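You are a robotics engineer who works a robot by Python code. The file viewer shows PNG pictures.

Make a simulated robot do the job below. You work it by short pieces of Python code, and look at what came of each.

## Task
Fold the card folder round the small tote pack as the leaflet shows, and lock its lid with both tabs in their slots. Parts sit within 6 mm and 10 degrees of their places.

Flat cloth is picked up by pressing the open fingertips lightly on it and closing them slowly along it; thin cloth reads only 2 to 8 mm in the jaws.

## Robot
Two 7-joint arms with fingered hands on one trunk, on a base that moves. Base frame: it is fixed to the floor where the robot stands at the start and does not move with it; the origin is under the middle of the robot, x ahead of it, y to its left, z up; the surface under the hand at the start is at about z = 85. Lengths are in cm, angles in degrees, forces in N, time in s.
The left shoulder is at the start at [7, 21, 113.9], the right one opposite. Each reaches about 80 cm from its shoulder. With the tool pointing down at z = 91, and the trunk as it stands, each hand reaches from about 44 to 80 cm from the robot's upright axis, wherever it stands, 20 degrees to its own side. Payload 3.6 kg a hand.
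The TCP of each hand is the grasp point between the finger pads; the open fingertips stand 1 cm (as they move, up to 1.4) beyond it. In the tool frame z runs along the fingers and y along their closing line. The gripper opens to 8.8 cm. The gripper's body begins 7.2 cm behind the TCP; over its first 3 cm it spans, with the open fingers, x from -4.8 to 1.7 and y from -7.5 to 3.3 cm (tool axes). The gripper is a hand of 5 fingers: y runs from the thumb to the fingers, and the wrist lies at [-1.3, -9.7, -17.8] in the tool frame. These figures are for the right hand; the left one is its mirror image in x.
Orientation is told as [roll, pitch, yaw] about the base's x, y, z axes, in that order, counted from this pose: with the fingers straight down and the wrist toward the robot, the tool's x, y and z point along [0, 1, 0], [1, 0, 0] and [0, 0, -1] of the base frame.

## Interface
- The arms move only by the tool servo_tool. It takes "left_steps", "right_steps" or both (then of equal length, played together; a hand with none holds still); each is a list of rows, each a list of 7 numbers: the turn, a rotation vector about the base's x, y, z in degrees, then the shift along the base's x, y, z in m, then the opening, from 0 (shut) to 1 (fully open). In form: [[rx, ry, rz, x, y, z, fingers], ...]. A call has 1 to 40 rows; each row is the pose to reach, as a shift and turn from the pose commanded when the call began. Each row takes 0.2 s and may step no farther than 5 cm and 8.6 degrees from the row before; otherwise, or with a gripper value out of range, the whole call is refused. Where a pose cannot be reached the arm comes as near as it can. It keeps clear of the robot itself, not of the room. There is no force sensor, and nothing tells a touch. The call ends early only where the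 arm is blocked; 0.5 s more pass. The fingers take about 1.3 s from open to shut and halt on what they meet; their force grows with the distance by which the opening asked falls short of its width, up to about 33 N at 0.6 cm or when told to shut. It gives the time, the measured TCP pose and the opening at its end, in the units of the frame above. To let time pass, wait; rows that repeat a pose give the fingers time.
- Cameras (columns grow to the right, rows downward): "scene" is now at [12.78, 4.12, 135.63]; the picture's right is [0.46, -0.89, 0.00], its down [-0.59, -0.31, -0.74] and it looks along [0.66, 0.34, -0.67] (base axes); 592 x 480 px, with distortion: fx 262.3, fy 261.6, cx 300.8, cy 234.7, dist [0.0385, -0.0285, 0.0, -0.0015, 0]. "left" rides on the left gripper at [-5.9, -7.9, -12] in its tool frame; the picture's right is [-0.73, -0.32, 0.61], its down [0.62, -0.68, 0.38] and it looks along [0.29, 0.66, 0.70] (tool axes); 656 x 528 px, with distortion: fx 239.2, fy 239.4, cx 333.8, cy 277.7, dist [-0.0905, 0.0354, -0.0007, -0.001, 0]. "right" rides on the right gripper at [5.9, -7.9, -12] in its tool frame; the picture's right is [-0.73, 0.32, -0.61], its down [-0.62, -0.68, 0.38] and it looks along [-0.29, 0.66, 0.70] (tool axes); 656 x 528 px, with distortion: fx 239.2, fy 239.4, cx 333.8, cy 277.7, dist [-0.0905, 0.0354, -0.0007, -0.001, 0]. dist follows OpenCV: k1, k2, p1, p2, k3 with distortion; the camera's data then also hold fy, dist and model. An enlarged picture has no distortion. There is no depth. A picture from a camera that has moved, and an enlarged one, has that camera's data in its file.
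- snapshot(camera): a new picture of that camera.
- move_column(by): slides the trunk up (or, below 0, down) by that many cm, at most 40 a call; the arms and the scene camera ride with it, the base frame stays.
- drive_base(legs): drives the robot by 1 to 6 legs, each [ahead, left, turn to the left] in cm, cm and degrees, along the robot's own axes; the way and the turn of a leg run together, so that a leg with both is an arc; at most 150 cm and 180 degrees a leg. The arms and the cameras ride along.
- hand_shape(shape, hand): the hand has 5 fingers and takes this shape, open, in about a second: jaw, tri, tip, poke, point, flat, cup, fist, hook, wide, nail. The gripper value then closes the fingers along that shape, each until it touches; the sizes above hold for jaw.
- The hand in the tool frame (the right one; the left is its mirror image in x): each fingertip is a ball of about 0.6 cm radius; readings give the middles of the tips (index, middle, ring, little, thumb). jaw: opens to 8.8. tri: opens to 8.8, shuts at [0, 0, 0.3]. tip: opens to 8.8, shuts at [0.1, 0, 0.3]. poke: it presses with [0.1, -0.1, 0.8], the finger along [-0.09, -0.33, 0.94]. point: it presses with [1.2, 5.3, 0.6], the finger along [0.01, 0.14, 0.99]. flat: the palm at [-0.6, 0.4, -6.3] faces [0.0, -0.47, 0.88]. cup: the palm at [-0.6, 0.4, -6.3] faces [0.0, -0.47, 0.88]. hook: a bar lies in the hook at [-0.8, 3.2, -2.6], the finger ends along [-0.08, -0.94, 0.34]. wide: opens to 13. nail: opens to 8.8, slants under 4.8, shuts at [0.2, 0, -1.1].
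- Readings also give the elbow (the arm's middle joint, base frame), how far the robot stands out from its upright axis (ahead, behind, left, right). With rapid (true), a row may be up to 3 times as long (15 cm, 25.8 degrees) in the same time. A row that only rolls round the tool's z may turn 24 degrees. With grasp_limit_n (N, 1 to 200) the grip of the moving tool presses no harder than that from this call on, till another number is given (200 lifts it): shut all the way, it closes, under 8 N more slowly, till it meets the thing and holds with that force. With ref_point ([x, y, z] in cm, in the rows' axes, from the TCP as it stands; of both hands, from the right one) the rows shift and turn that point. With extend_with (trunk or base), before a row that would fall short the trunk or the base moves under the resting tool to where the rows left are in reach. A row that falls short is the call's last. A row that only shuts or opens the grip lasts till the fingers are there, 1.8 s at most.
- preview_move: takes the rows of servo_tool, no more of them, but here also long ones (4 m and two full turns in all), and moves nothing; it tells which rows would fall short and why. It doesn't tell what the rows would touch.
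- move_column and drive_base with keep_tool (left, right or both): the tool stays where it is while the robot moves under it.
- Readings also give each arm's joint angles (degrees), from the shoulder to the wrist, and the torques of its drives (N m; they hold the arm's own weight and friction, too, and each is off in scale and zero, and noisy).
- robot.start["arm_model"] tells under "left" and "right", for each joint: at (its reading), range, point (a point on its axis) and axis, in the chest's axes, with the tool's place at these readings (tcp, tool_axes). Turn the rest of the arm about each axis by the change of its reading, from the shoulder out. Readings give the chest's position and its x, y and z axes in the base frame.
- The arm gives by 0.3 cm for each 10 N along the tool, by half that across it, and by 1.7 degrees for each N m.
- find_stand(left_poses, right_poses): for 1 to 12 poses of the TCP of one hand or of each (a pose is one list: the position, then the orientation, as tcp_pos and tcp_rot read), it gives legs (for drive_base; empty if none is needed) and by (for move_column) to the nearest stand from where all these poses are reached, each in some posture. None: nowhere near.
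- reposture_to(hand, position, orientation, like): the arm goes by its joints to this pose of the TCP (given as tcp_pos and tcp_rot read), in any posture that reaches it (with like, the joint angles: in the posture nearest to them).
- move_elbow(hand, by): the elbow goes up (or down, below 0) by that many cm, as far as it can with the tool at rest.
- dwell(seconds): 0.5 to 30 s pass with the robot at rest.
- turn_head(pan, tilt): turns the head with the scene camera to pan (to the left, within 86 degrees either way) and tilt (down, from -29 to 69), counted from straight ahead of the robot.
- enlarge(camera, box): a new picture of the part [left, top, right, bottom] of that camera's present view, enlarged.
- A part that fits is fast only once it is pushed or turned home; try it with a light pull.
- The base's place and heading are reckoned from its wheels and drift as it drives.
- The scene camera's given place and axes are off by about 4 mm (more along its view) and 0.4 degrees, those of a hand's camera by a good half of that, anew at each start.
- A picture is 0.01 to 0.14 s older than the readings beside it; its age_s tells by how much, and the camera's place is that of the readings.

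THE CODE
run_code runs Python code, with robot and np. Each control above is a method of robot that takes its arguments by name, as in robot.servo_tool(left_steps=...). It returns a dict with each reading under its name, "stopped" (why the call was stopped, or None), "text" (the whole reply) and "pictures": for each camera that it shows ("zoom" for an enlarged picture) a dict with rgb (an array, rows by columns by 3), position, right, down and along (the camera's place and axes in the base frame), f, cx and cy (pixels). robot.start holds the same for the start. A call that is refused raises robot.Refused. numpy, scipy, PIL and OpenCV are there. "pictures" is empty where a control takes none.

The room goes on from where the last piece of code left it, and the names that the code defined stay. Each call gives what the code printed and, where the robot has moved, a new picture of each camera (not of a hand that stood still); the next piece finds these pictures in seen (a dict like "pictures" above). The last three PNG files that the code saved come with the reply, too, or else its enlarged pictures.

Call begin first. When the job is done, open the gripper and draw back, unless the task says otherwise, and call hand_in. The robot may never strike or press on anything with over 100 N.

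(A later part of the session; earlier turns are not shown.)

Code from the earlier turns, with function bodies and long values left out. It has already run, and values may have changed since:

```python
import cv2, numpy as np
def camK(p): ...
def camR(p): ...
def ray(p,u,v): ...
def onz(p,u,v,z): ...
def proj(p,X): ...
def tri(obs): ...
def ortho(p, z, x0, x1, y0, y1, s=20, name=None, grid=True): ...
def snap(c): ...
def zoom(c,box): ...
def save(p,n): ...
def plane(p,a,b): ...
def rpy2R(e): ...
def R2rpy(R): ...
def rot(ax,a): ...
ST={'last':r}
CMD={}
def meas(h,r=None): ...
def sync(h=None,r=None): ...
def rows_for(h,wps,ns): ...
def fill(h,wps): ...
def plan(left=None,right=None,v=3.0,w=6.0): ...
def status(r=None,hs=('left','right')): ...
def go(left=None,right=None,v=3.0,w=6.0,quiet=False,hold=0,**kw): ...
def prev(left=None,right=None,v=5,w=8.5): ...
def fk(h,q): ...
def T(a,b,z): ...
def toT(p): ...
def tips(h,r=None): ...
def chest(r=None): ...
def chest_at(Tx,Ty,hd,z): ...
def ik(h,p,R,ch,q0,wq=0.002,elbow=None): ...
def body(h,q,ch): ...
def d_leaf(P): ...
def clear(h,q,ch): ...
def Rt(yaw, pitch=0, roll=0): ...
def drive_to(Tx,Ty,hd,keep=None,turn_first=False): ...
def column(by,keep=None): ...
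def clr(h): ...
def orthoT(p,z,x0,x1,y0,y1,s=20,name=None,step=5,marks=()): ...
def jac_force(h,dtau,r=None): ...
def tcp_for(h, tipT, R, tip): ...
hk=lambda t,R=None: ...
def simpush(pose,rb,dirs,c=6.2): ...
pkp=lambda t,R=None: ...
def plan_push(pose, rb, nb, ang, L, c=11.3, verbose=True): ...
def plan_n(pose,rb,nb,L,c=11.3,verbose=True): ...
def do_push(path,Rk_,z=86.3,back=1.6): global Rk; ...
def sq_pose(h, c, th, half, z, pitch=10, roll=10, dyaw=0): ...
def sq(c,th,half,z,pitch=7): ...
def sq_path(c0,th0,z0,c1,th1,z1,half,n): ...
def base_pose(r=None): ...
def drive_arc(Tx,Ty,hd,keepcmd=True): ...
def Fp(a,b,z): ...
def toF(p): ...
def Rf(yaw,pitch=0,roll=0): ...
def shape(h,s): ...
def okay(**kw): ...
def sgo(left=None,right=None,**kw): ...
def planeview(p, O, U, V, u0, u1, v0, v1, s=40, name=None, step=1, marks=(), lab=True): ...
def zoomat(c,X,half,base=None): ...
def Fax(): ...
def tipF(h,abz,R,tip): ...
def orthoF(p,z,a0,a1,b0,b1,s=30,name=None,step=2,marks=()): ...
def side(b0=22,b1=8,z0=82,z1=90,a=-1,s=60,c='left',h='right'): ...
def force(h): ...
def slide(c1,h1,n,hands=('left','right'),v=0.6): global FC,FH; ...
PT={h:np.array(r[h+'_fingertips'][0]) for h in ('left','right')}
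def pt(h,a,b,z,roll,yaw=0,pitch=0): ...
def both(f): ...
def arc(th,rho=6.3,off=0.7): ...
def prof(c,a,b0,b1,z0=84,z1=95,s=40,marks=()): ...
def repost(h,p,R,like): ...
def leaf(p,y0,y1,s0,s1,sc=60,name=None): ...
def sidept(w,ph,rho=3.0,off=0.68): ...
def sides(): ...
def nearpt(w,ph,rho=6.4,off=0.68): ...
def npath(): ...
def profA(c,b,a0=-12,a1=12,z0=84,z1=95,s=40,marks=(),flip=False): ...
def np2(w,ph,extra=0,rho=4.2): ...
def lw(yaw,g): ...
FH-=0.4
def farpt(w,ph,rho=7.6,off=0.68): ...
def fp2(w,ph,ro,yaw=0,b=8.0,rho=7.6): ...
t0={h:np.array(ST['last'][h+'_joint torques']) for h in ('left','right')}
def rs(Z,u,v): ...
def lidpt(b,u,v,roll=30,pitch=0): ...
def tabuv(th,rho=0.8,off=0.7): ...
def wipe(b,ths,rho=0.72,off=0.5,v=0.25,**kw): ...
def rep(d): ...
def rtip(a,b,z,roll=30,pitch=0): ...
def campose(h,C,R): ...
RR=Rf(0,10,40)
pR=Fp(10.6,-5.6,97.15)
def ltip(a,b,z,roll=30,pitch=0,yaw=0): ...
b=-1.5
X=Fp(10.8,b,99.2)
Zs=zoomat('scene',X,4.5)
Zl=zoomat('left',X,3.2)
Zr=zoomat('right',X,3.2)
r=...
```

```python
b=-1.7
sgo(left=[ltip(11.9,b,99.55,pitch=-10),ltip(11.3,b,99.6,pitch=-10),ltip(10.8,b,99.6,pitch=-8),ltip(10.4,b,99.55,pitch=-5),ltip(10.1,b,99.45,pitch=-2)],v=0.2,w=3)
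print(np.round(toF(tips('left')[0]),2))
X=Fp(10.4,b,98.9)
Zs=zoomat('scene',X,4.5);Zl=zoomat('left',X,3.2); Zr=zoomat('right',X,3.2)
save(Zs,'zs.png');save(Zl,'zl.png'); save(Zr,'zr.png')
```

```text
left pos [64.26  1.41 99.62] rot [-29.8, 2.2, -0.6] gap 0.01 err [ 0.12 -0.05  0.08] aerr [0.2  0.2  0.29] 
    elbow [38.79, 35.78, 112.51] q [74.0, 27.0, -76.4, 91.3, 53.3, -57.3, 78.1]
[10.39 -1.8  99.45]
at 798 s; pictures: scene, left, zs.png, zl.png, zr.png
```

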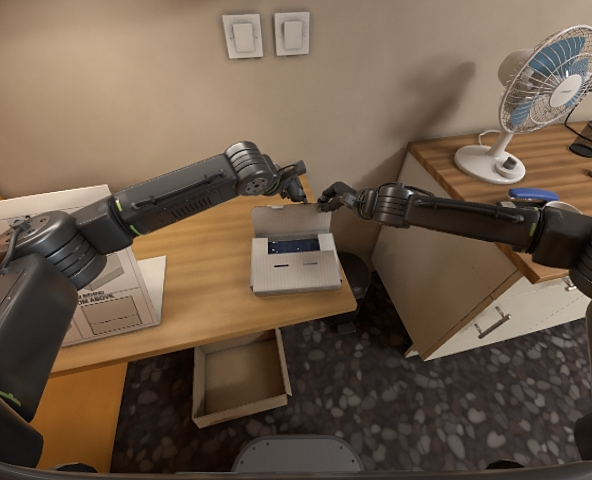

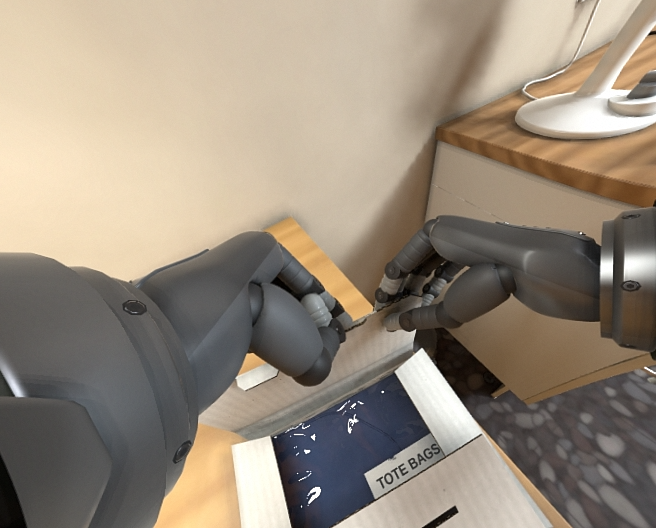

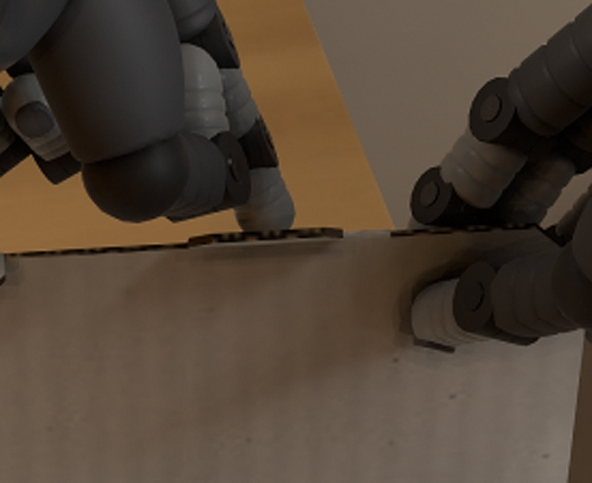

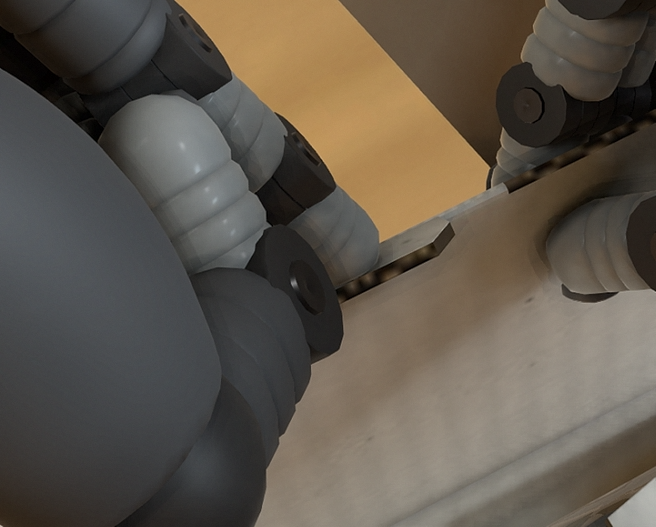

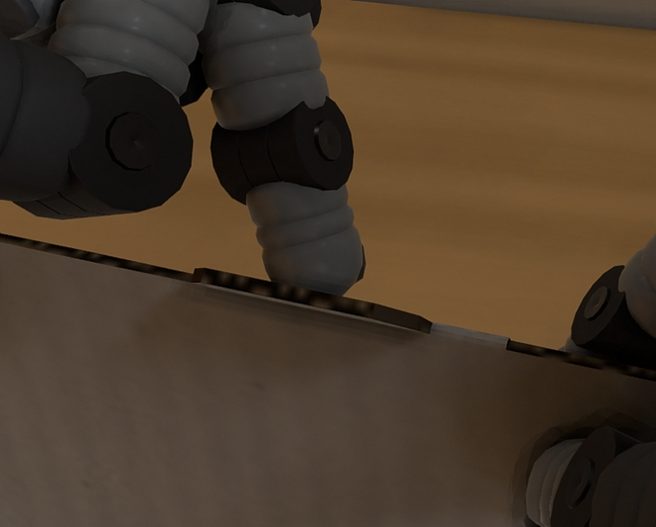

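```python
sgo(left=[ltip(9.8,b,99.45,pitch=2),ltip(9.6,b,99.35,pitch=7)],v=0.2,w=3)
print(np.round(toF(tips('left')[0]),2))
X=Fp(10.3,b,98.8)
Zl=zoomat('left',X,3.2); Zr=zoomat('right',X,3.2)
save(Zl,'zl.png'); save(Zr,'zr.png')
```

```text
left pos [63.73  1.41 99.68] rot [-29.8, -7.1, -0.8] gap 0.01 err [ 0.1  -0.05  0.25] aerr [ 0.2  -0.1   0.12] 
    elbow [37.93, 37.05, 111.03] q [70.8, 29.5, -76.7, 98.4, 39.4, -54.8, 84.2]
[ 9.49 -1.78 99.6 ]
at 800 s; pictures: scene, left, zl.png, zr.png
```

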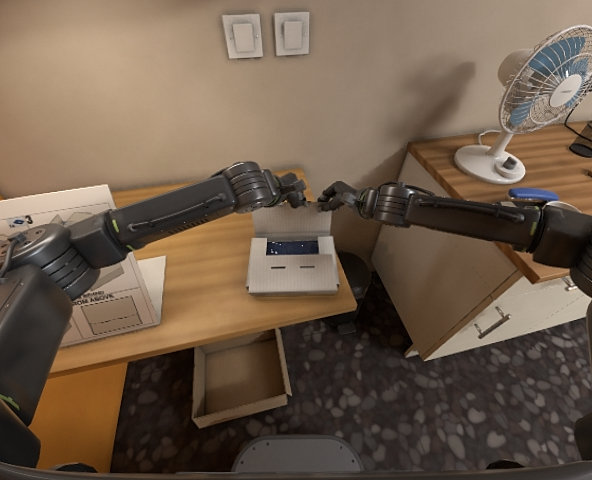

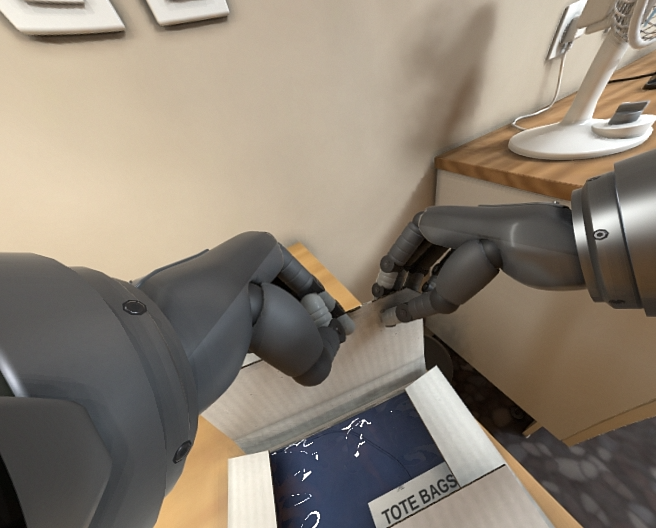

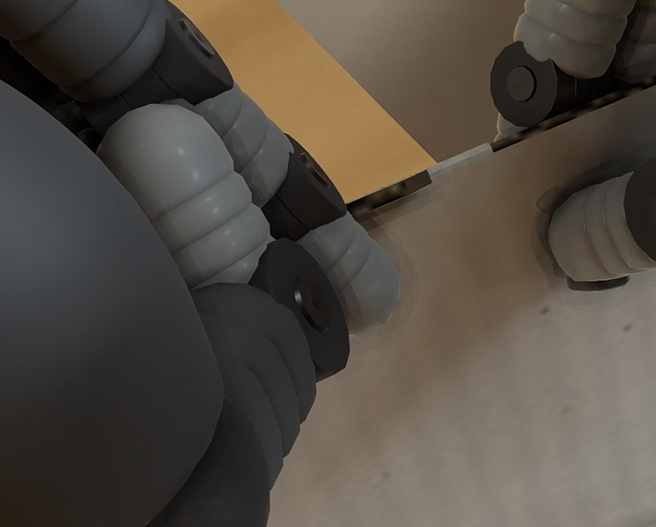

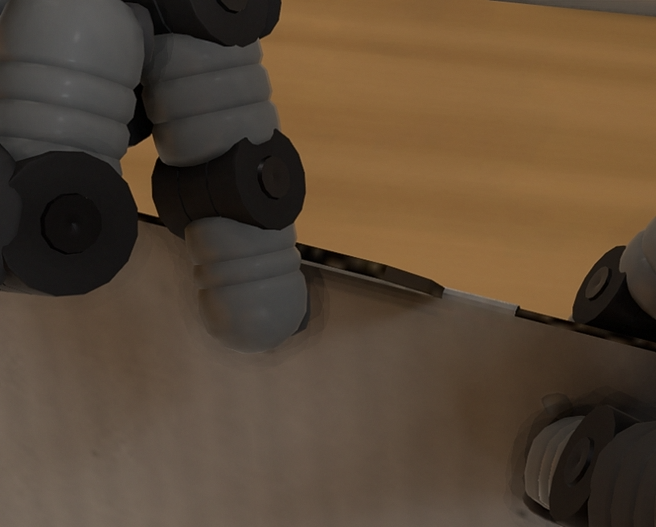

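```python
sgo(left=[ltip(9.3,b,99.7,pitch=5),ltip(9.4,b,100.9,pitch=0),ltip(10.3,b,101.0,pitch=-4)],v=0.4,w=3)
print(np.round(toF(tips('left')[0]),2))
X=Fp(10.6,b,99.1)
Zs=zoomat('scene',X,4.5);Zl=zoomat('left',X,3.2); Zr=zoomat('right',X,3.2)
save(Zs,'zs.png');save(Zl,'zl.png'); save(Zr,'zr.png')
```

```text
left pos [ 64.55   1.39 101.04] rot [-29.9, 3.9, -0.7] gap 0.01 err [ 0.21 -0.06 -0.05] aerr [ 0.1  -0.1   0.19] 
    elbow [39.46, 35.49, 113.06] q [75.2, 26.2, -74.7, 89.8, 56.9, -59.8, 75.8]
[ 10.31  -1.75 101.02]
at 802 s; pictures: scene, left, zs.png, zl.png, zr.png
```

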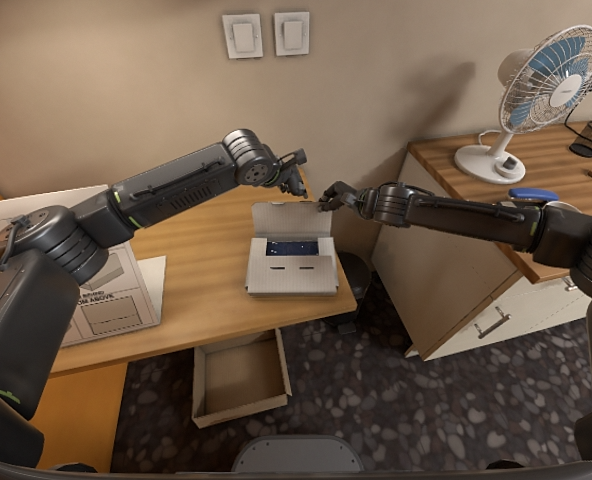

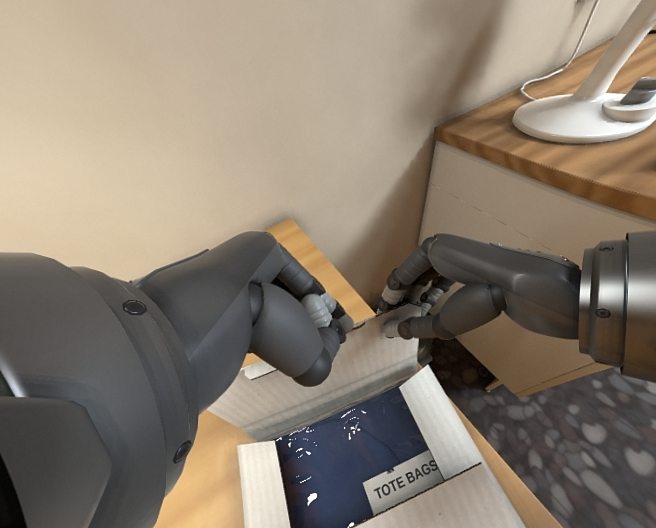

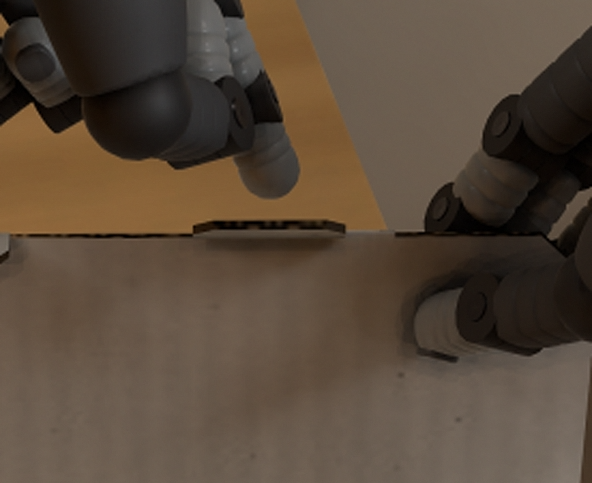

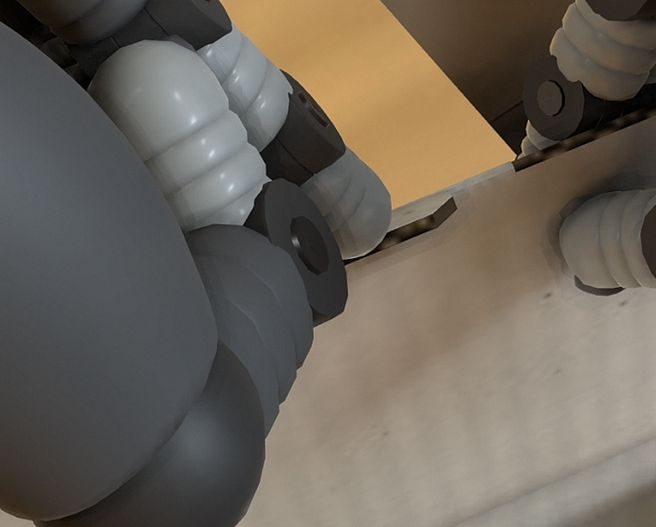

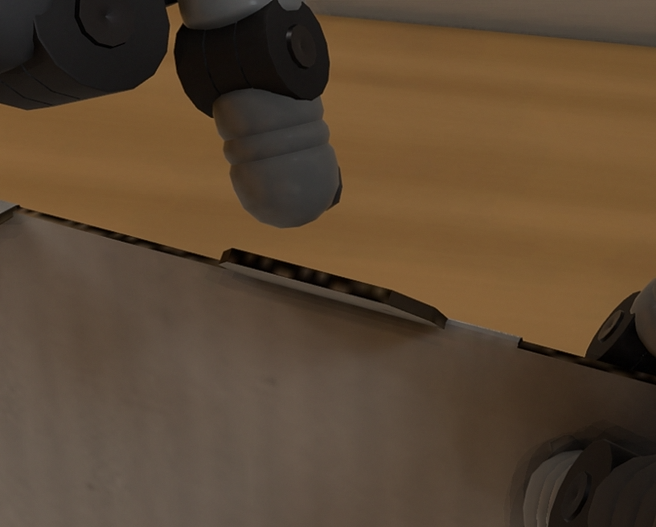

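```python
r=rep({'ball':[(Zs,271,171),(Zl,354,218),(Zr,286,178)],'tip outer':[(Zs,326,220),(Zl,433,215),(Zr,391,290)],'crease end':[(Zs,395,234),(Zl,514,166),(Zr,519,343)]})
print(r['ball']-r['crease end'], r['tip outer']-r['crease end'])
```

```text
ball            [ 10.14  -1.56 101.02] [0.6  0.47 0.28]  hands [  9.9   -1.91 101.07][0.2 0.2]
tip outer       [10.41 -2.63 99.58] [0.58 0.43 0.34]  hands [10.24 -2.93 99.54][0.24 0.24]
crease end      [10.96 -4.03 98.77] [0.57 0.4  0.38]  hands [10.87 -4.3  98.63][0.24 0.24]
[-0.97  2.39  2.44] [-0.63  1.38  0.9 ]
at 802 s; pictures: none, as the robot has not moved
```

```python
H=(11.15,98.6)
def lrel(da,dz,pitch): return ltip(H[0]+da,b,H[1]+dz,pitch=pitch)
sgo(left=[lrel(-0.45,1.9,-6)],v=0.4,quiet=True)
sgo(left=[lrel(-0.55,1.5,-6),lrel(-0.9,1.2,-2),lrel(-1.1,0.9,6),lrel(-1.15,0.55,14)],v=0.15,w=3)
print(np.round(toF(tips('left')[0]),2))
X=Fp(10.6,b,98.7)
Zl=zoomat('left',X,3.2); Zr=zoomat('right',X,3.2)
save(Zl,'zl.png'); save(Zr,'zr.png')
```

```text
left pos [64.14  1.43 99.38] rot [-30.1, -14.0, -0.8] gap 0.01 err [ 0.12 -0.03  0.15] aerr [-0.1   0.    0.08] 
    elbow [37.41, 37.61, 109.9] q [68.8, 30.4, -77.0, 100.7, 29.4, -52.3, 87.5]
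[10.22 -1.81 99.3 ]
at 807 s; pictures: scene, left, zl.png, zr.png
```

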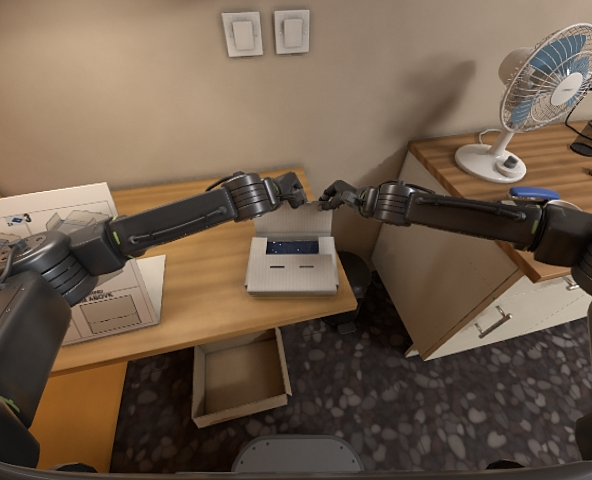

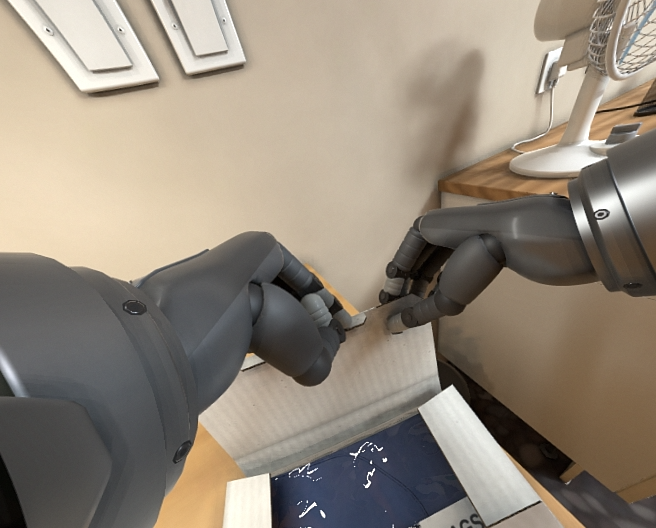

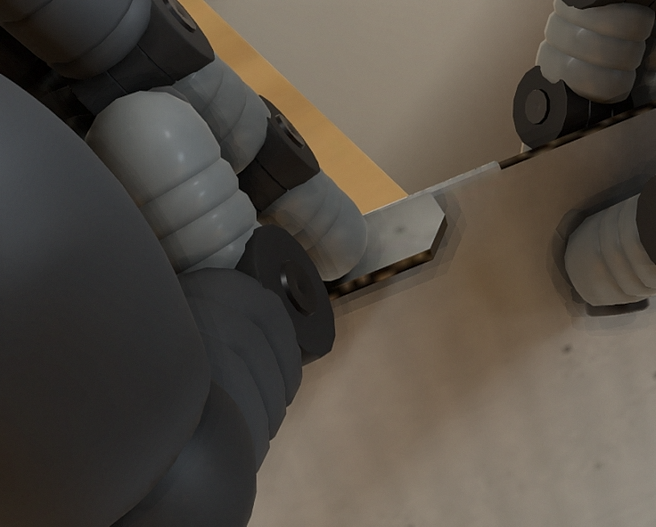

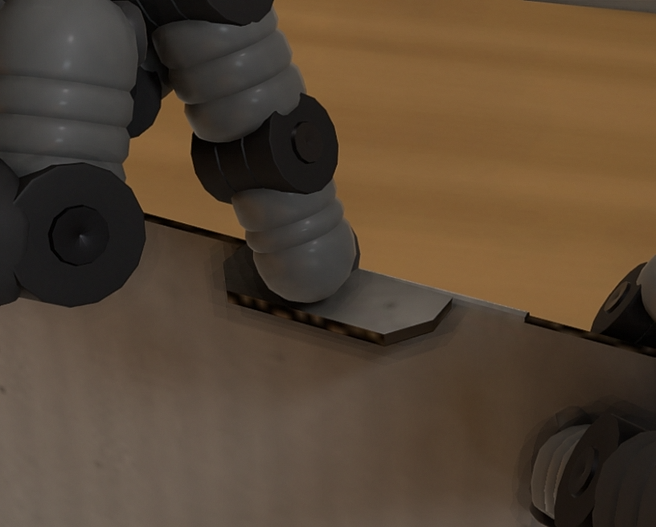

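```python
sgo(left=[lrel(-1.2,0.25,18),lrel(-1.1,-0.05,21)],v=0.15,w=3)
print(np.round(toF(tips('left')[0]),2))
X=Fp(10.6,b,98.5)
Zl=zoomat('left',X,3.0); Zr=zoomat('right',X,3.0)
save(Zl,'zl.png'); save(Zr,'zr.png')
```

```text
left pos [64.12  1.31 98.84] rot [-30.2, -20.7, -1.1] gap 0.01 err [ 0.06 -0.15  0.22] aerr [-0.18  0.3  -0.27] 
    elbow [36.85, 37.46, 108.1] q [64.4, 30.9, -76.4, 102.8, 17.3, -50.5, 90.8]
[ 9.97 -1.9  98.73]
at 808 s; pictures: scene, left, zl.png, zr.png
```

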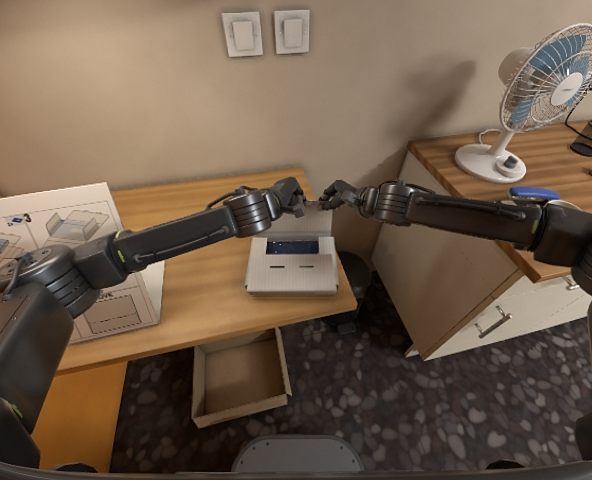

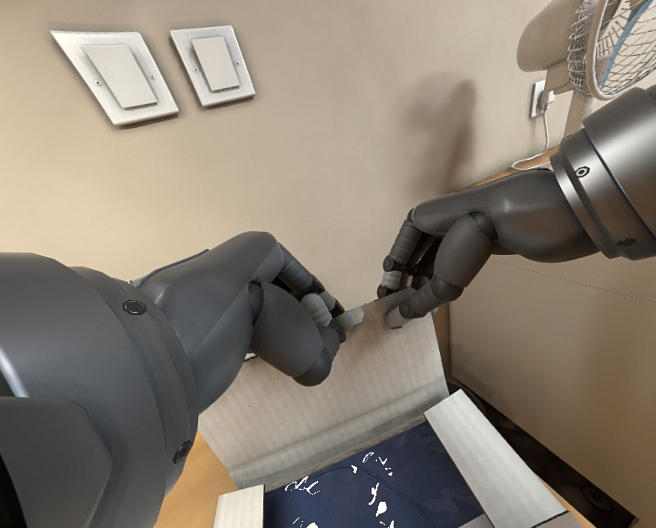

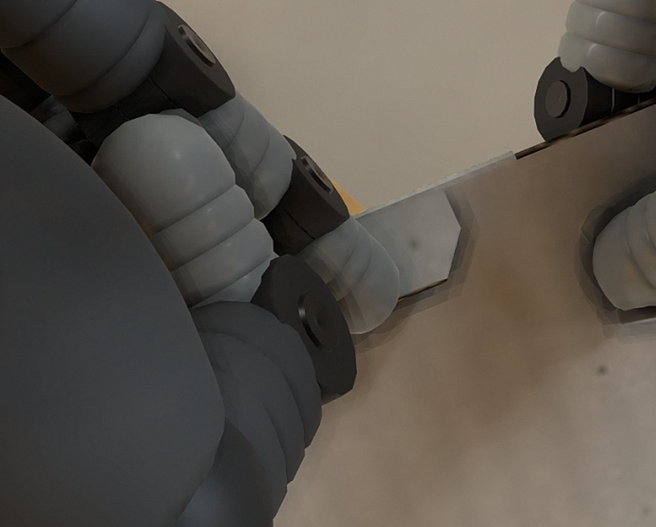

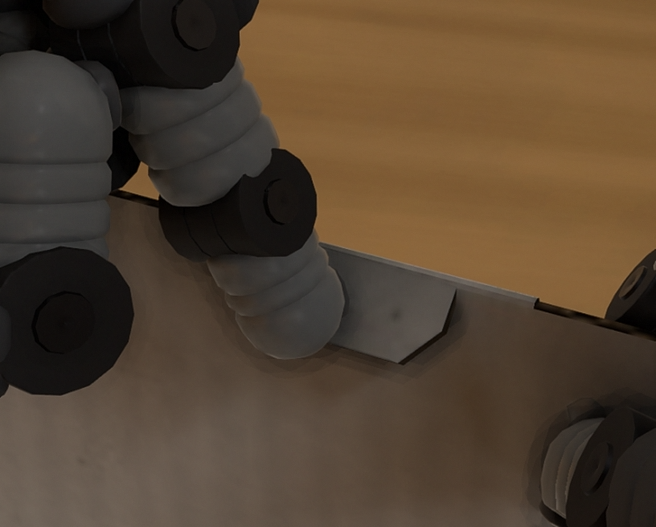

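```python
r=rep({'ball':[(Zl,358,290),(Zr,290,306)],'tip outer':[(Zl,446,278),(Zr,400,362)],'base outer':[(Zl,443,189),(Zr,455,289)]})
d=r['tip outer']-r['base outer']; print(d,np.degrees(np.arctan2(-d[0],d[2])), r['ball']-r['base outer'])
```

```text
ball            [ 9.49 -1.83 98.86] [0.03 0.03]
tip outer       [ 9.9  -2.9  98.12] [0.11 0.11]
base outer      [10.61 -3.28 98.77] [0.11 0.11]
[-0.71  0.38 -0.66] 132.84414630482598 [-1.12  1.45  0.08]
at 808 s; pictures: none, as the robot has not moved
```

```python
robot.dwell(seconds=1.0)
sgo(left=[lrel(-1.3,0.4,18),lrel(-1.3,1.2,12),lrel(-1.2,2.4,4)],v=0.3,w=3,quiet=True)
sgo(left=[ltip(10,2,104,pitch=0),ltip(10,14,103,roll=35,pitch=0,yaw=-10)],v=2)
print(clr('left'))
X=Fp(10.6,1.7,98.5)
Zs=zoomat('scene',X,7);Zl=zoomat('left',X,5); Zr=zoomat('right',X,6)
save(Zs,'zs.png');save(Zl,'zl.png'); save(Zr,'zr.png')
```

```text
left pos [ 64.41  17.17 102.98] rot [-34.9, -0.1, -10.9] gap 0.01 err [ 0.08  0.   -0.09] aerr [ 0.08 -0.12  0.  ] 
    elbow [32.48, 45.89, 113.6] q [70.6, 49.5, -66.9, 91.8, 86.1, -49.6, 38.0]
[ 0.48 22.98 22.49]
at 814 s; pictures: scene, left, zs.png, zl.png, zr.png
```

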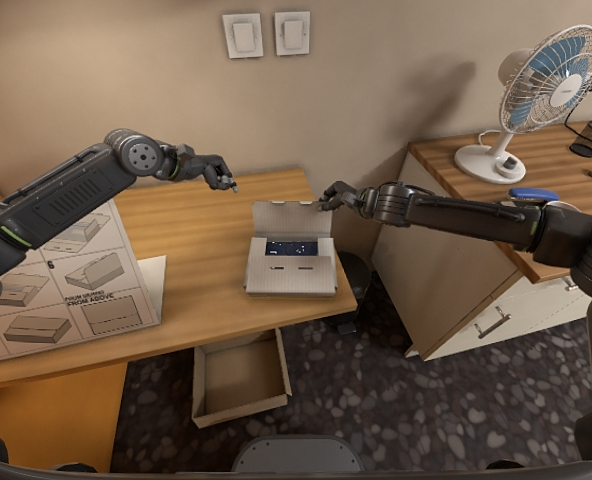

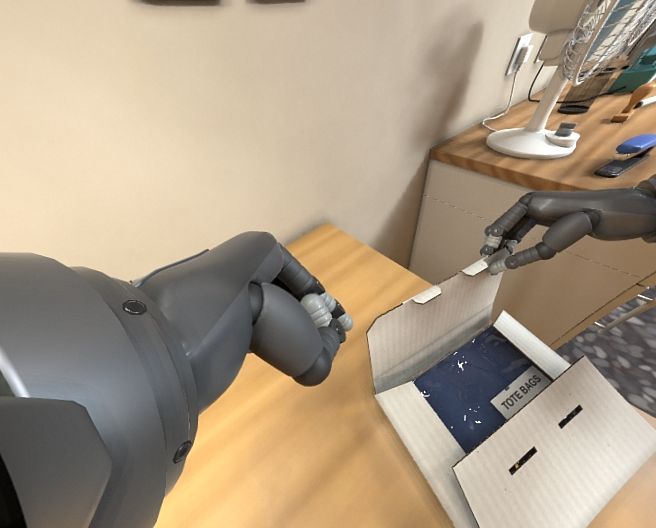

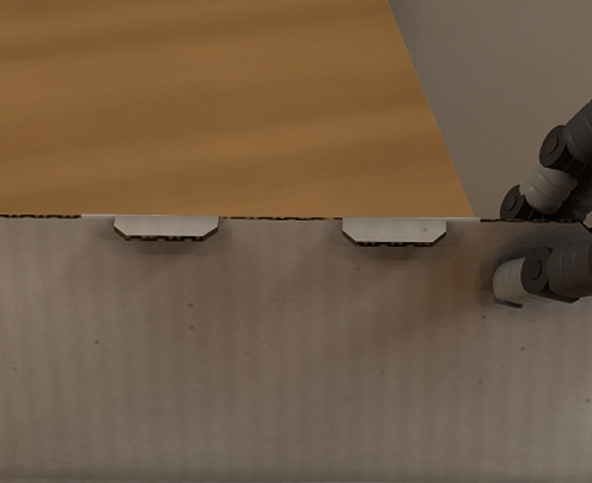

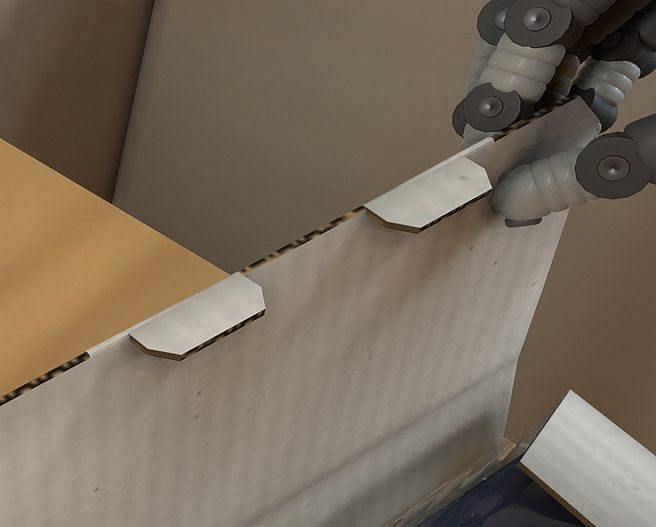

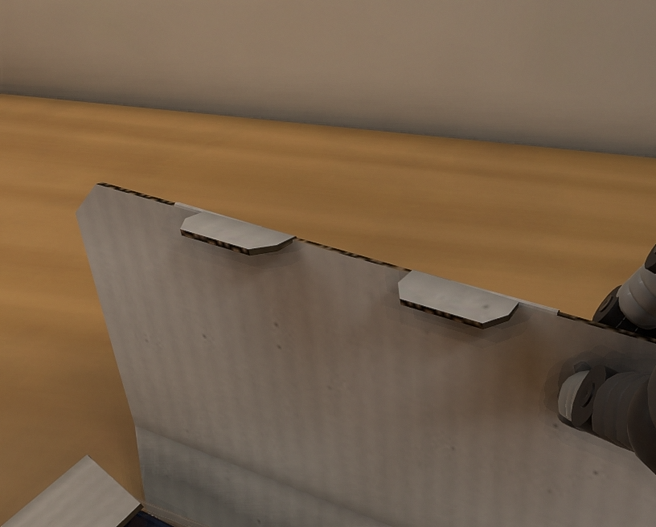

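```python
r=rep({'L tip outer':[(Zs,129,236),(Zl,182,355),(Zr,181,229)],'L tip inner':[(Zs,201,236),(Zl,265,308),(Zr,249,249)],'L base outer':[(Zs,115,215),(Zl,129,334),(Zr,198,211)],'L base inner':[(Zs,218,216),(Zl,238,272),(Zr,294,236)],
'R tip inner':[(Zs,357,242),(Zl,417,228),(Zr,400,299)],'R tip outer':[(Zs,433,242),(Zl,491,187),(Zr,482,323)],'R base inner':[(Zs,343,217),(Zl,364,207),(Zr,411,271)],'R base outer':[(Zs,446,219),(Zl,459,155),(Zr,518,301)],
'spotA':[(Zs,191,305),(Zl,198,394),(Zr,276,324)],'spotB':[(Zs,191,327),(Zl,195,418),(Zr,279,346)],'spotC':[(Zs,97,342),(Zl,96,489),(Zr,205,337)]})
for s in 'LR':
    d=(r[s+' tip outer']+r[s+' tip inner']-r[s+' base outer']-r[s+' base inner'])/2; print(s,d,np.degrees(np.arctan2(-d[0],d[2])))
sgo(left=[ltip(8,6,104,roll=28,pitch=0)],v=2); print(clr('left'))
```

```text
L tip outer     [10.18  6.27 98.95] [0.38 0.22 0.32]  hands [10.13  5.98 98.82][0.12 0.12]
L tip inner     [10.18  4.16 98.95] [0.43 0.24 0.36]  hands [10.12  3.83 98.81][0.13 0.13]
L base outer    [11.13  6.73 98.87] [0.41 0.23 0.35]  hands [11.07  6.44 98.72][0.14 0.14]
L base inner    [11.23  3.75 98.77] [0.42 0.22 0.35]  hands [11.18  3.44 98.62][0.13 0.13]
R tip inner     [10.14 -0.23 98.75] [0.38 0.16 0.35]  hands [10.09 -0.49 98.6 ][0.14 0.14]
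R tip outer     [10.09 -2.41 98.79] [0.38 0.14 0.37]  hands [10.04 -2.68 98.64][0.14 0.14]
R base inner    [11.17  0.16 98.74] [0.41 0.16 0.37]  hands [11.11 -0.11 98.58][0.13 0.13]
R base outer    [11.15 -2.8  98.72] [0.38 0.13 0.36]  hands [11.1  -3.05 98.56][0.14 0.14]
spotA           [10.55  4.64 95.89] [0.42 0.2  0.35]  hands [10.51  4.37 95.73][0.12 0.12]
spotB           [10.41  4.66 95.14] [0.43 0.2  0.35]  hands [10.37  4.38 94.98][0.12 0.12]
spotC           [10.32  7.47 94.61] [0.47 0.26 0.37]  hands [10.28  7.17 94.46][0.15 0.15]
L [-1.   -0.03  0.14] 81.92599005969784
R [-1.04 -0.    0.05] 87.16465271253139
left pos [ 62.25   9.12 103.98] rot [-28.0, 0.1, -0.8] gap 0.01 err [ 0.09 -0.06 -0.12] aerr [0.  0.1 0.1] 
    elbow [35.97, 42.43, 114.91] q [77.2, 40.9, -73.6, 103.5, 59.4, -60.4, 74.2]
[ 6.51 27.16 23.87]
at 816 s; pictures: scene, left
```

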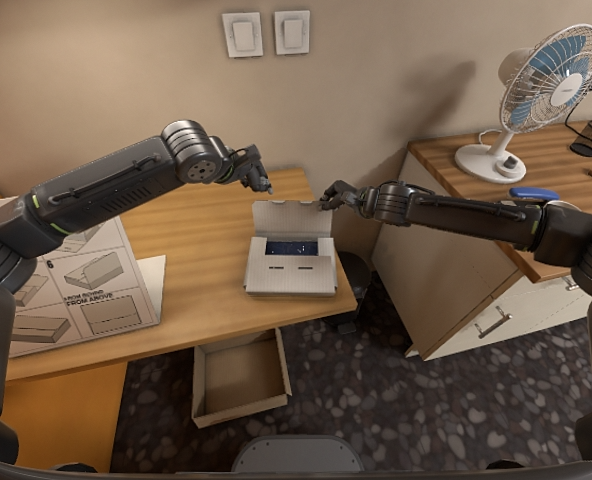

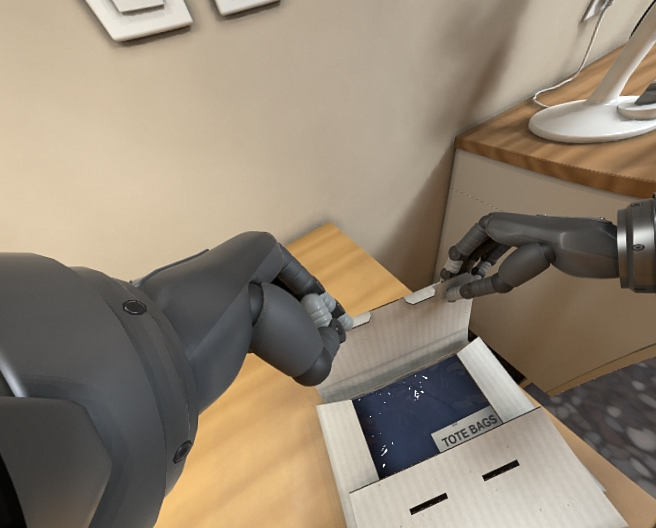

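```python
shape('left','point'); robot.dwell(seconds=1)
PT['left']=np.array([-1.11,5.29,0.0])
sgo(left=[ltip(0,9,100,roll=20,pitch=12)],v=2); print(clr('left'), ST['last']['left_fingertips'][0])
Zs=zoomat('scene',Fp(1,1.7,89),15); Zl=zoomat('left',Fp(0,0,90),11); Zr=zoomat('right',Fp(3,2,90),12)
save(Zs,'zs.png');save(Zl,'zl.png'); save(Zr,'zr.png')
```

```text
left pos [49.41 13.08 98.58] rot [-20.0, -11.9, -0.9] gap 0.01 err [ 0.24 -0.07  0.05] aerr [ 0.   0.1 -0. ] 
    elbow [28.61, 48.76, 112.16] q [65.1, 57.2, -80.1, 138.8, 25.3, -68.2, 93.3]
[12.44 39.81 21.29] [-1.23, 5.26, 0.05]
at 821 s; pictures: scene, left, zs.png, zl.png, zr.png
```

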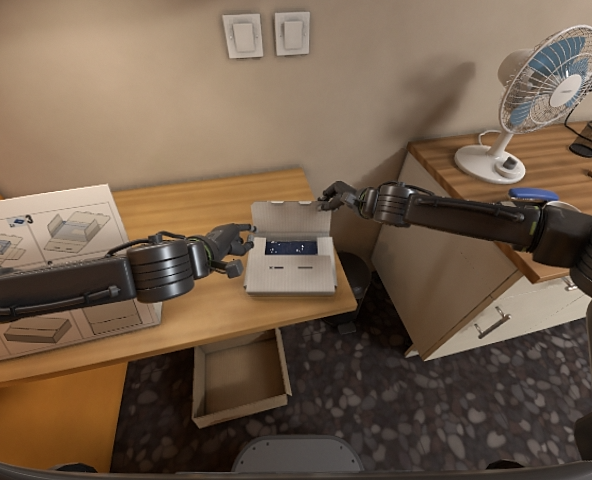

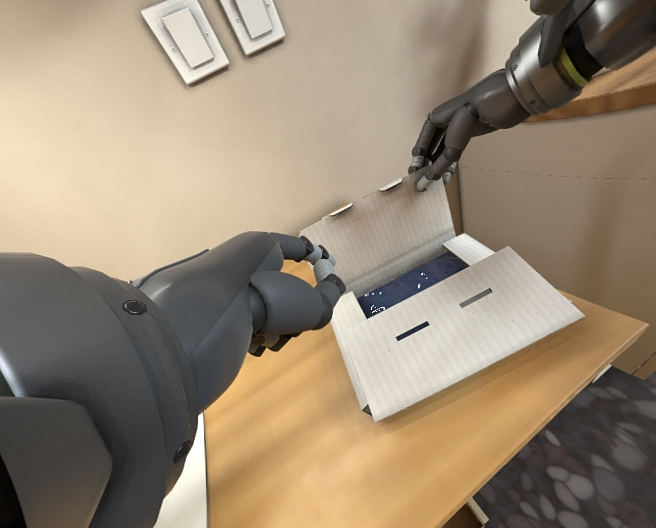

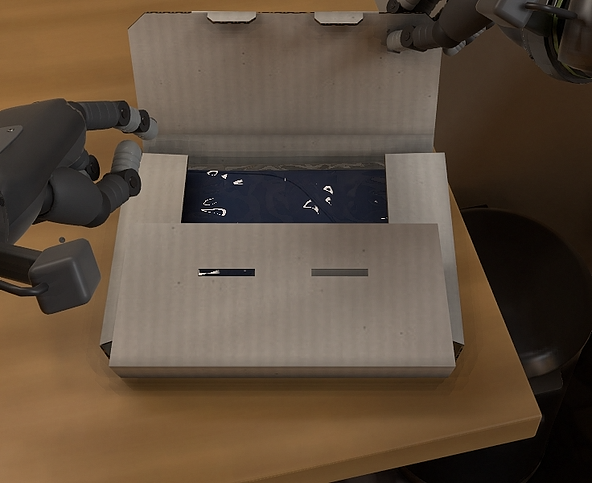

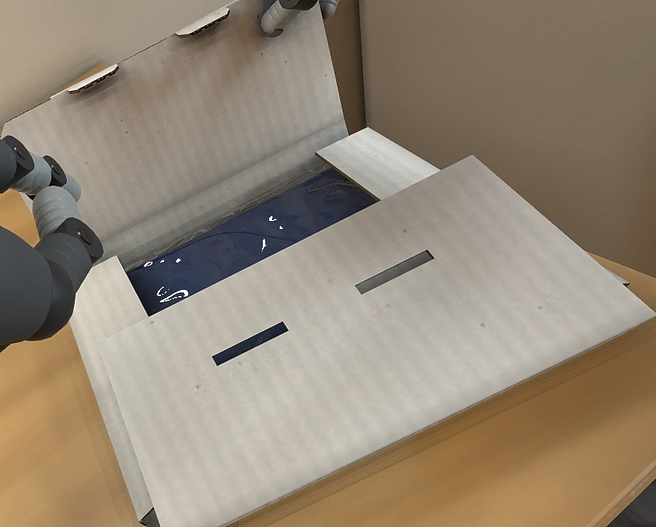

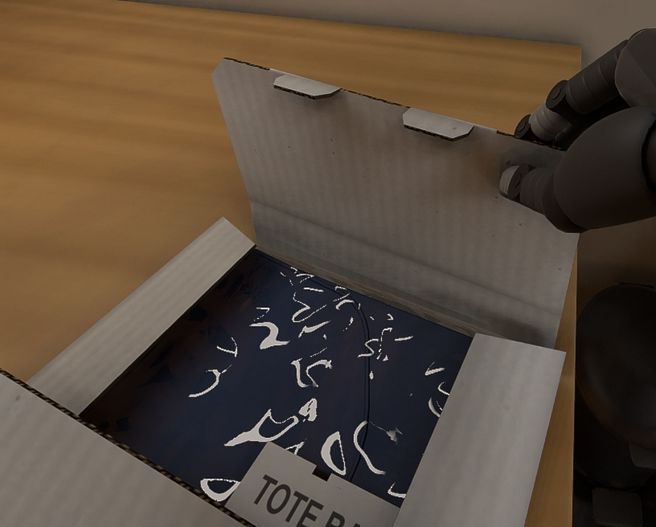

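```python
r=rep({'Rflap inner':[(Zs,385,154),(Zl,316,152),(Zr,475,334)],'Rflap outer':[(Zs,444,153),(Zl,368,128),(Zr,565,352)],'Lflap inner':[(Zs,188,155),(Zl,117,256),(Zr,256,244)],'Lflap outer':[(Zs,142,153),(Zr,222,218)],
'flap tip R':[(Zs,437,224),(Zl,473,155)],'near top R':[(Zs,455,366),(Zl,655,314)],
'slotL far L':[(Zs,199,269),(Zl,212,356)],'slotL near R':[(Zs,255,276),(Zl,288,330)],'slotR far L':[(Zs,312,269),(Zl,355,286)],'slotR near R':[(Zs,368,276),(Zl,434,257)],
'side near R':[(Zs,464,343),(Zl,630,283)],'side near L':[(Zs,100,344),(Zl,140,520)]})
for k,(u,v) in {'near top L':(109,366),'near top R':(455,366)}.items(): print(k,toF(onz(Zs,u,v,88.95)))
```

```text
Rflap inner     [ 6.85 -4.3  90.36] [0.5  0.27 0.26]  hands [ 6.83 -4.53 90.13][0.03 0.03]
Rflap outer     [ 7.84 -8.26 89.36] [0.45 0.28 0.24]  hands [ 7.9  -8.52 89.  ][0.04 0.04]
Lflap inner     [ 7.08  8.51 89.94] [0.57 0.4  0.19]  hands [ 6.89  8.19 89.95][0.07 0.07]
Lflap outer     [ 7.86 12.09 89.46] [0.19 0.19]
flap tip R      [-0.98 -6.5  93.3 ] [0.19 0.19]
near top R      [-7.9  -7.29 89.57] [0.03 0.03]
slotL far L     [-4.69  6.91 94.25] [0.09 0.09]
slotL near R    [-4.31  3.92 93.03] [0.09 0.09]
slotR far L     [-3.61  0.74 92.64] [0.13 0.13]
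slotR near R    [-3.76 -2.44 92.22] [0.1 0.1]
side near R     [-6.55 -7.9  89.61] [0.12 0.12]
side near L     [-7.7  11.95 91.83] [0.34 0.34]
near top L [-7.57 12.25 88.95]
near top R [-7.52 -7.39 88.95]
at 821 s; pictures: none, as the robot has not moved
```

```python
FC=toT(Fp(0.8,1.85,0))[:2].copy(); print(FC,FH)
ch=chest(); qL=np.array(ST['last']['left_joint angles']); qR=np.array(ST['last']['right_joint angles'])
PTpoke=np.array([0.2,0.1,0.27])
def rtip(a,b,z,roll=30,pitch=0,yaw=0):
    R=Rf(yaw,pitch,roll); return (Fp(a,b,z)-R@PTpoke,R)
for back in (0,5,10):
    c2=(ch[0]-Fax()[0]*back,ch[1])
    for nm,(p,R) in {'L hold':ltip(-4,7,89.4,roll=20,pitch=12),'L hold2':ltip(-4,7,89.4,roll=28,pitch=8,yaw=-15)}.items():
        q,e=ik('left',p,R,c2,qL); print(back,nm,np.round(q),round(e,2),np.round(clear('left',q,c2),1))
    for nm,(p,R) in {'R start':rtip(10.5,-6,97,roll=40),'R end':rtip(0.2,-6.5,90,roll=40),'R pinch':(CMD['right'][0],CMD['right'][1])}.items():
        q,e=ik('right',p,R,c2,qR); print(back,nm,np.round(q),round(e,2),np.round(clear('right',q,c2),1))
```

```text
[54.81 -6.18] -12.4
0 L hold [ 49.  57. -88. 134.   0. -62. 101.] 0.0 [11.9 42.9 12. ]
0 L hold2 [ 55.  65. -89. 127.  22. -30.  83.] 0.0 [ 8.3 41.4 12. ]
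0 R start [  89.   38. -106.   92.   61.  -24.   88.] 0.0 [38.1 27.5 99. ]
0 R end [ 71.  48. -99. 112.  26. -32. 110.] 0.0 [37.4 37.7 13.1]
0 R pinch [  82.   43. -100.   98.   34.  -24.  102.] 0.0 [38.8 28.8 99. ]
5 L hold [ 53.  53. -86. 125.   7. -56.  97.] 0.0 [13.4 42.9 12. ]
5 L hold2 [ 61.  60. -91. 117.  33. -26.  76.] 0.0 [ 8.5 41.4 12. ]
5 R start [ 81.  32. -94.  76.  77. -28.  63.] 0.0 [38.1 27.5 99. ]
5 R end [  76.   43. -103.  100.   35.  -26.  105.] 0.0 [37.4 37.7 13.1]
5 R pinch [  88.   36. -108.   84.   45.  -15.   97.] 0.0 [38.8 28.8 99. ]
10 L hold [ 56.  50. -84. 115.  13. -51.  93.] 0.0 [13.4 42.9 12. ]
10 L hold2 [ 68.  54. -95. 106.  45. -22.  68.] 0.0 [ 8.5 41.4 12. ]
10 R start [ 74.  22. -77.  56.  85. -36.  40.] 0.0 [38.1 27.5 99. ]
10 R end [  82.   36. -110.   87.   48.  -17.   98.] 0.0 [37.4 37.7 13.1]
10 R pinch [ 79.  29. -93.  66.  79. -18.  53.] 0.01 [38.8 28.8 99. ]
at 821 s; pictures: none, as the robot has not moved
```

```python
def lnear(w,ph,rho,off=0.68,b=7.0,dz=0):
    a,z=nearpt(w,ph,rho,off); return ltip(a,b,z+dz,roll=18,pitch=6,yaw=-10)
sgo(left=[lnear(73,153,3.6,2.2)],v=1.5); print(clr('left'))
t0['left']=np.array(ST['last']['left_joint torques'])
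sgo(left=[lnear(73,153,3.6,0.7),lnear(81,167,3.45),lnear(88,180,3.3)],v=0.25)
print(np.round(toF(tips('left')[0]),2),force('left'))
Zs=zoomat('scene',Fp(0,0,89),15); Zl=zoomat('left',Fp(-1,0,89),10); Zr=zoomat('right',Fp(1,0,90),12)
save(Zs,'zs.png');save(Zl,'zl.png'); save(Zr,'zr.png')
```

```text
left pos [44.01 13.84 91.7 ] rot [-18.1, -6.3, -10.8] gap 0.01 err [ 0.07 -0.15  0.12] aerr [-0.15 -0.28  0.09] 
    elbow [25.62, 50.52, 110.87] q [56.9, 62.4, -85.6, 139.9, 21.4, -57.6, 86.4]
[13.53 44.26 17.4 ]
left pos [46.13 13.9  88.84] rot [-18.0, -6.2, -11.0] gap 0.01 err [ 0.1  -0.06  0.01] aerr [-0.04 -0.2  -0.1 ] 
    elbow [26.5, 49.66, 109.73] q [57.3, 60.3, -88.5, 133.4, 19.5, -52.9, 86.6]
[-4.04  6.82 89.74] [-2.35  2.49  2.32]
at 826 s; pictures: scene, left, zs.png, zl.png, zr.png
```

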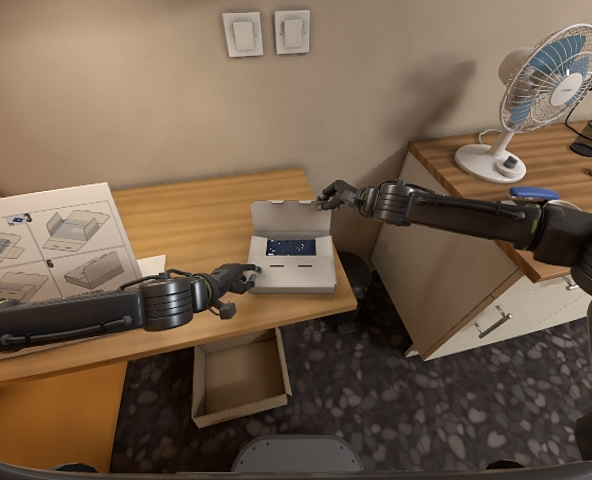

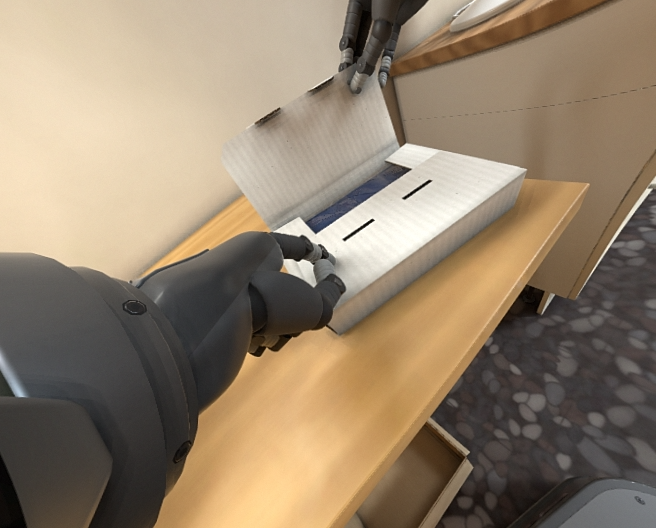

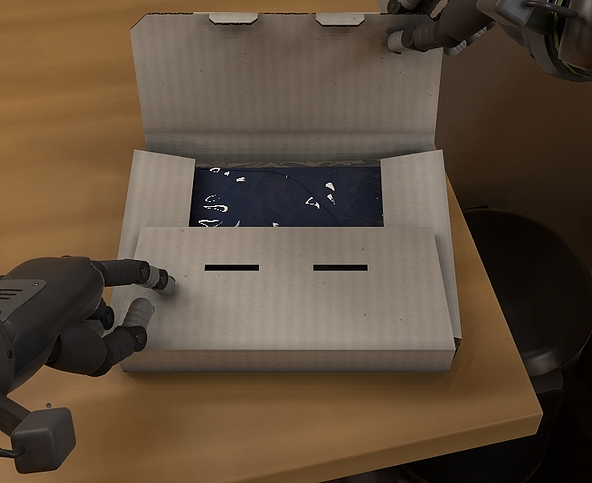

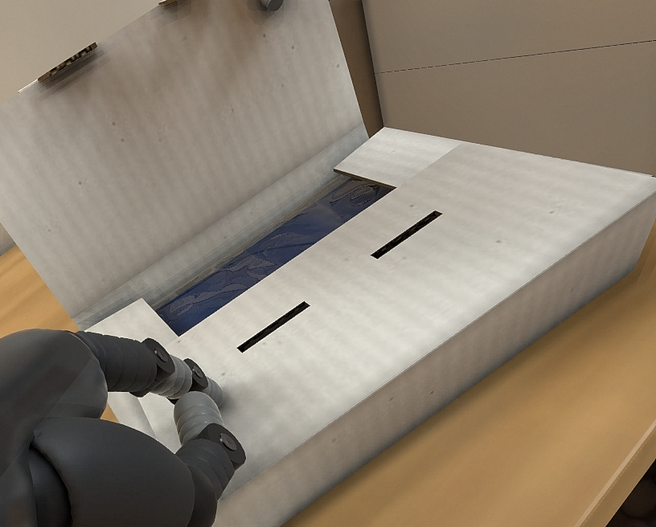

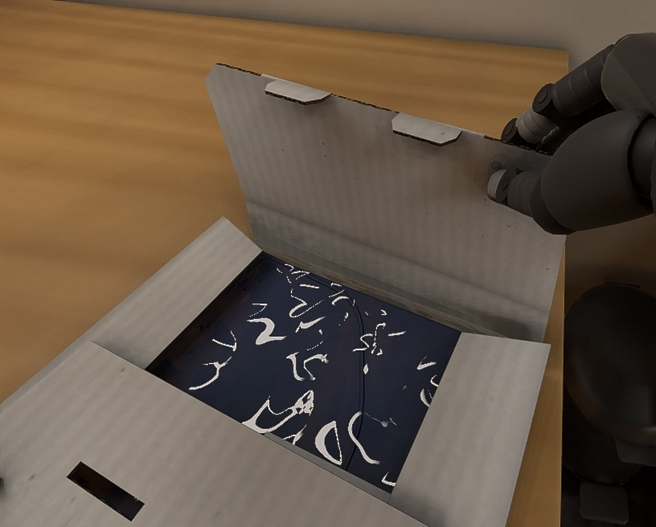

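```python
r=rep({'Rflap inner':[(Zs,382,158),(Zl,333,169),(Zr,461,333)],'Rflap outer':[(Zs,442,150),(Zl,383,127),(Zr,550,344)],'Lflap inner':[(Zs,195,159),(Zl,140,297),(Zr,263,251)],'Lflap outer':[(Zs,134,150),(Zl,84,331),(Zr,222,217)],
'flap tip L':[(Zs,142,227),(Zr,92,341)],'flap tip R':[(Zs,431,227),(Zl,462,141)],
'slotL far L':[(Zs,205,264),(Zl,236,349),(Zr,81,461)],'slotL near R':[(Zs,259,271),(Zl,311,306),(Zr,131,521)],
'near top R':[(Zs,453,350),(Zl,655,178)],'near bot R':[(Zs,447,372),(Zl,635,270)]})
```

```text
Rflap inner     [ 6.48 -5.79 89.14] [0.52 0.29 0.25]  hands [ 6.34 -5.92 88.95][0.01 0.01]
Rflap outer     [ 7.47 -9.92 89.  ] [0.47 0.24 0.25]  hands [  7.41 -10.11  88.8 ][0.02 0.02]
Lflap inner     [ 6.56  6.53 89.08] [0.54 0.32 0.25]  hands [ 6.37  6.26 89.05][0.01 0.01]
Lflap outer     [ 7.27 10.32 89.15] [0.86 0.81 0.07]  hands [ 6.98  9.75 89.21][0.32 0.32]
flap tip L      [ 0.64  9.53 89.46] [0.34 0.34]
flap tip R      [ 0.4  -8.44 89.87] [0.3 0.3]
slotL far L     [-2.16  5.21 89.41] [0.47 0.28 0.19]  hands [-2.27  5.02 89.32][0.04 0.04]
slotL near R    [-2.62  1.93 89.4 ] [0.44 0.27 0.17]  hands [-2.71  1.75 89.3 ][0.05 0.05]
near top R      [-7.57 -9.07 89.15] [0. 0.]
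near bot R      [-7.2  -9.13 85.5 ] [0.24 0.24]
at 826 s; pictures: none, as the robot has not moved
```

```python
def lhold(a,z,b=7.0): return ltip(a,b,z,roll=18,pitch=6,yaw=-10)
sgo(left=[lhold(-3.9,89.7),lhold(-3.65,89.65),lhold(-3.65,89.35)],v=0.12)
print(np.round(toF(tips('left')[0]),2),force('left'))
Zs=zoomat('scene',Fp(0,0,89),15); Zl=zoomat('left',Fp(-1,0,89),10); Zr=zoomat('right',Fp(1,0,90),12)
save(Zs,'zs.png');save(Zl,'zl.png'); save(Zr,'zr.png')
```

```text
left pos [46.48 14.07 88.37] rot [-18.0, -6.4, -10.8] gap 0.01 err [ 0.01  0.12 -0.09] aerr [-0.08 -0.39  0.1 ] 
    elbow [26.11, 49.68, 109.7] q [57.0, 59.8, -88.4, 132.2, 19.2, -52.1, 86.4]
[-3.66  7.08 89.37] [-0.39  0.23  1.59]
at 828 s; pictures: scene, left, zs.png, zl.png, zr.png
```

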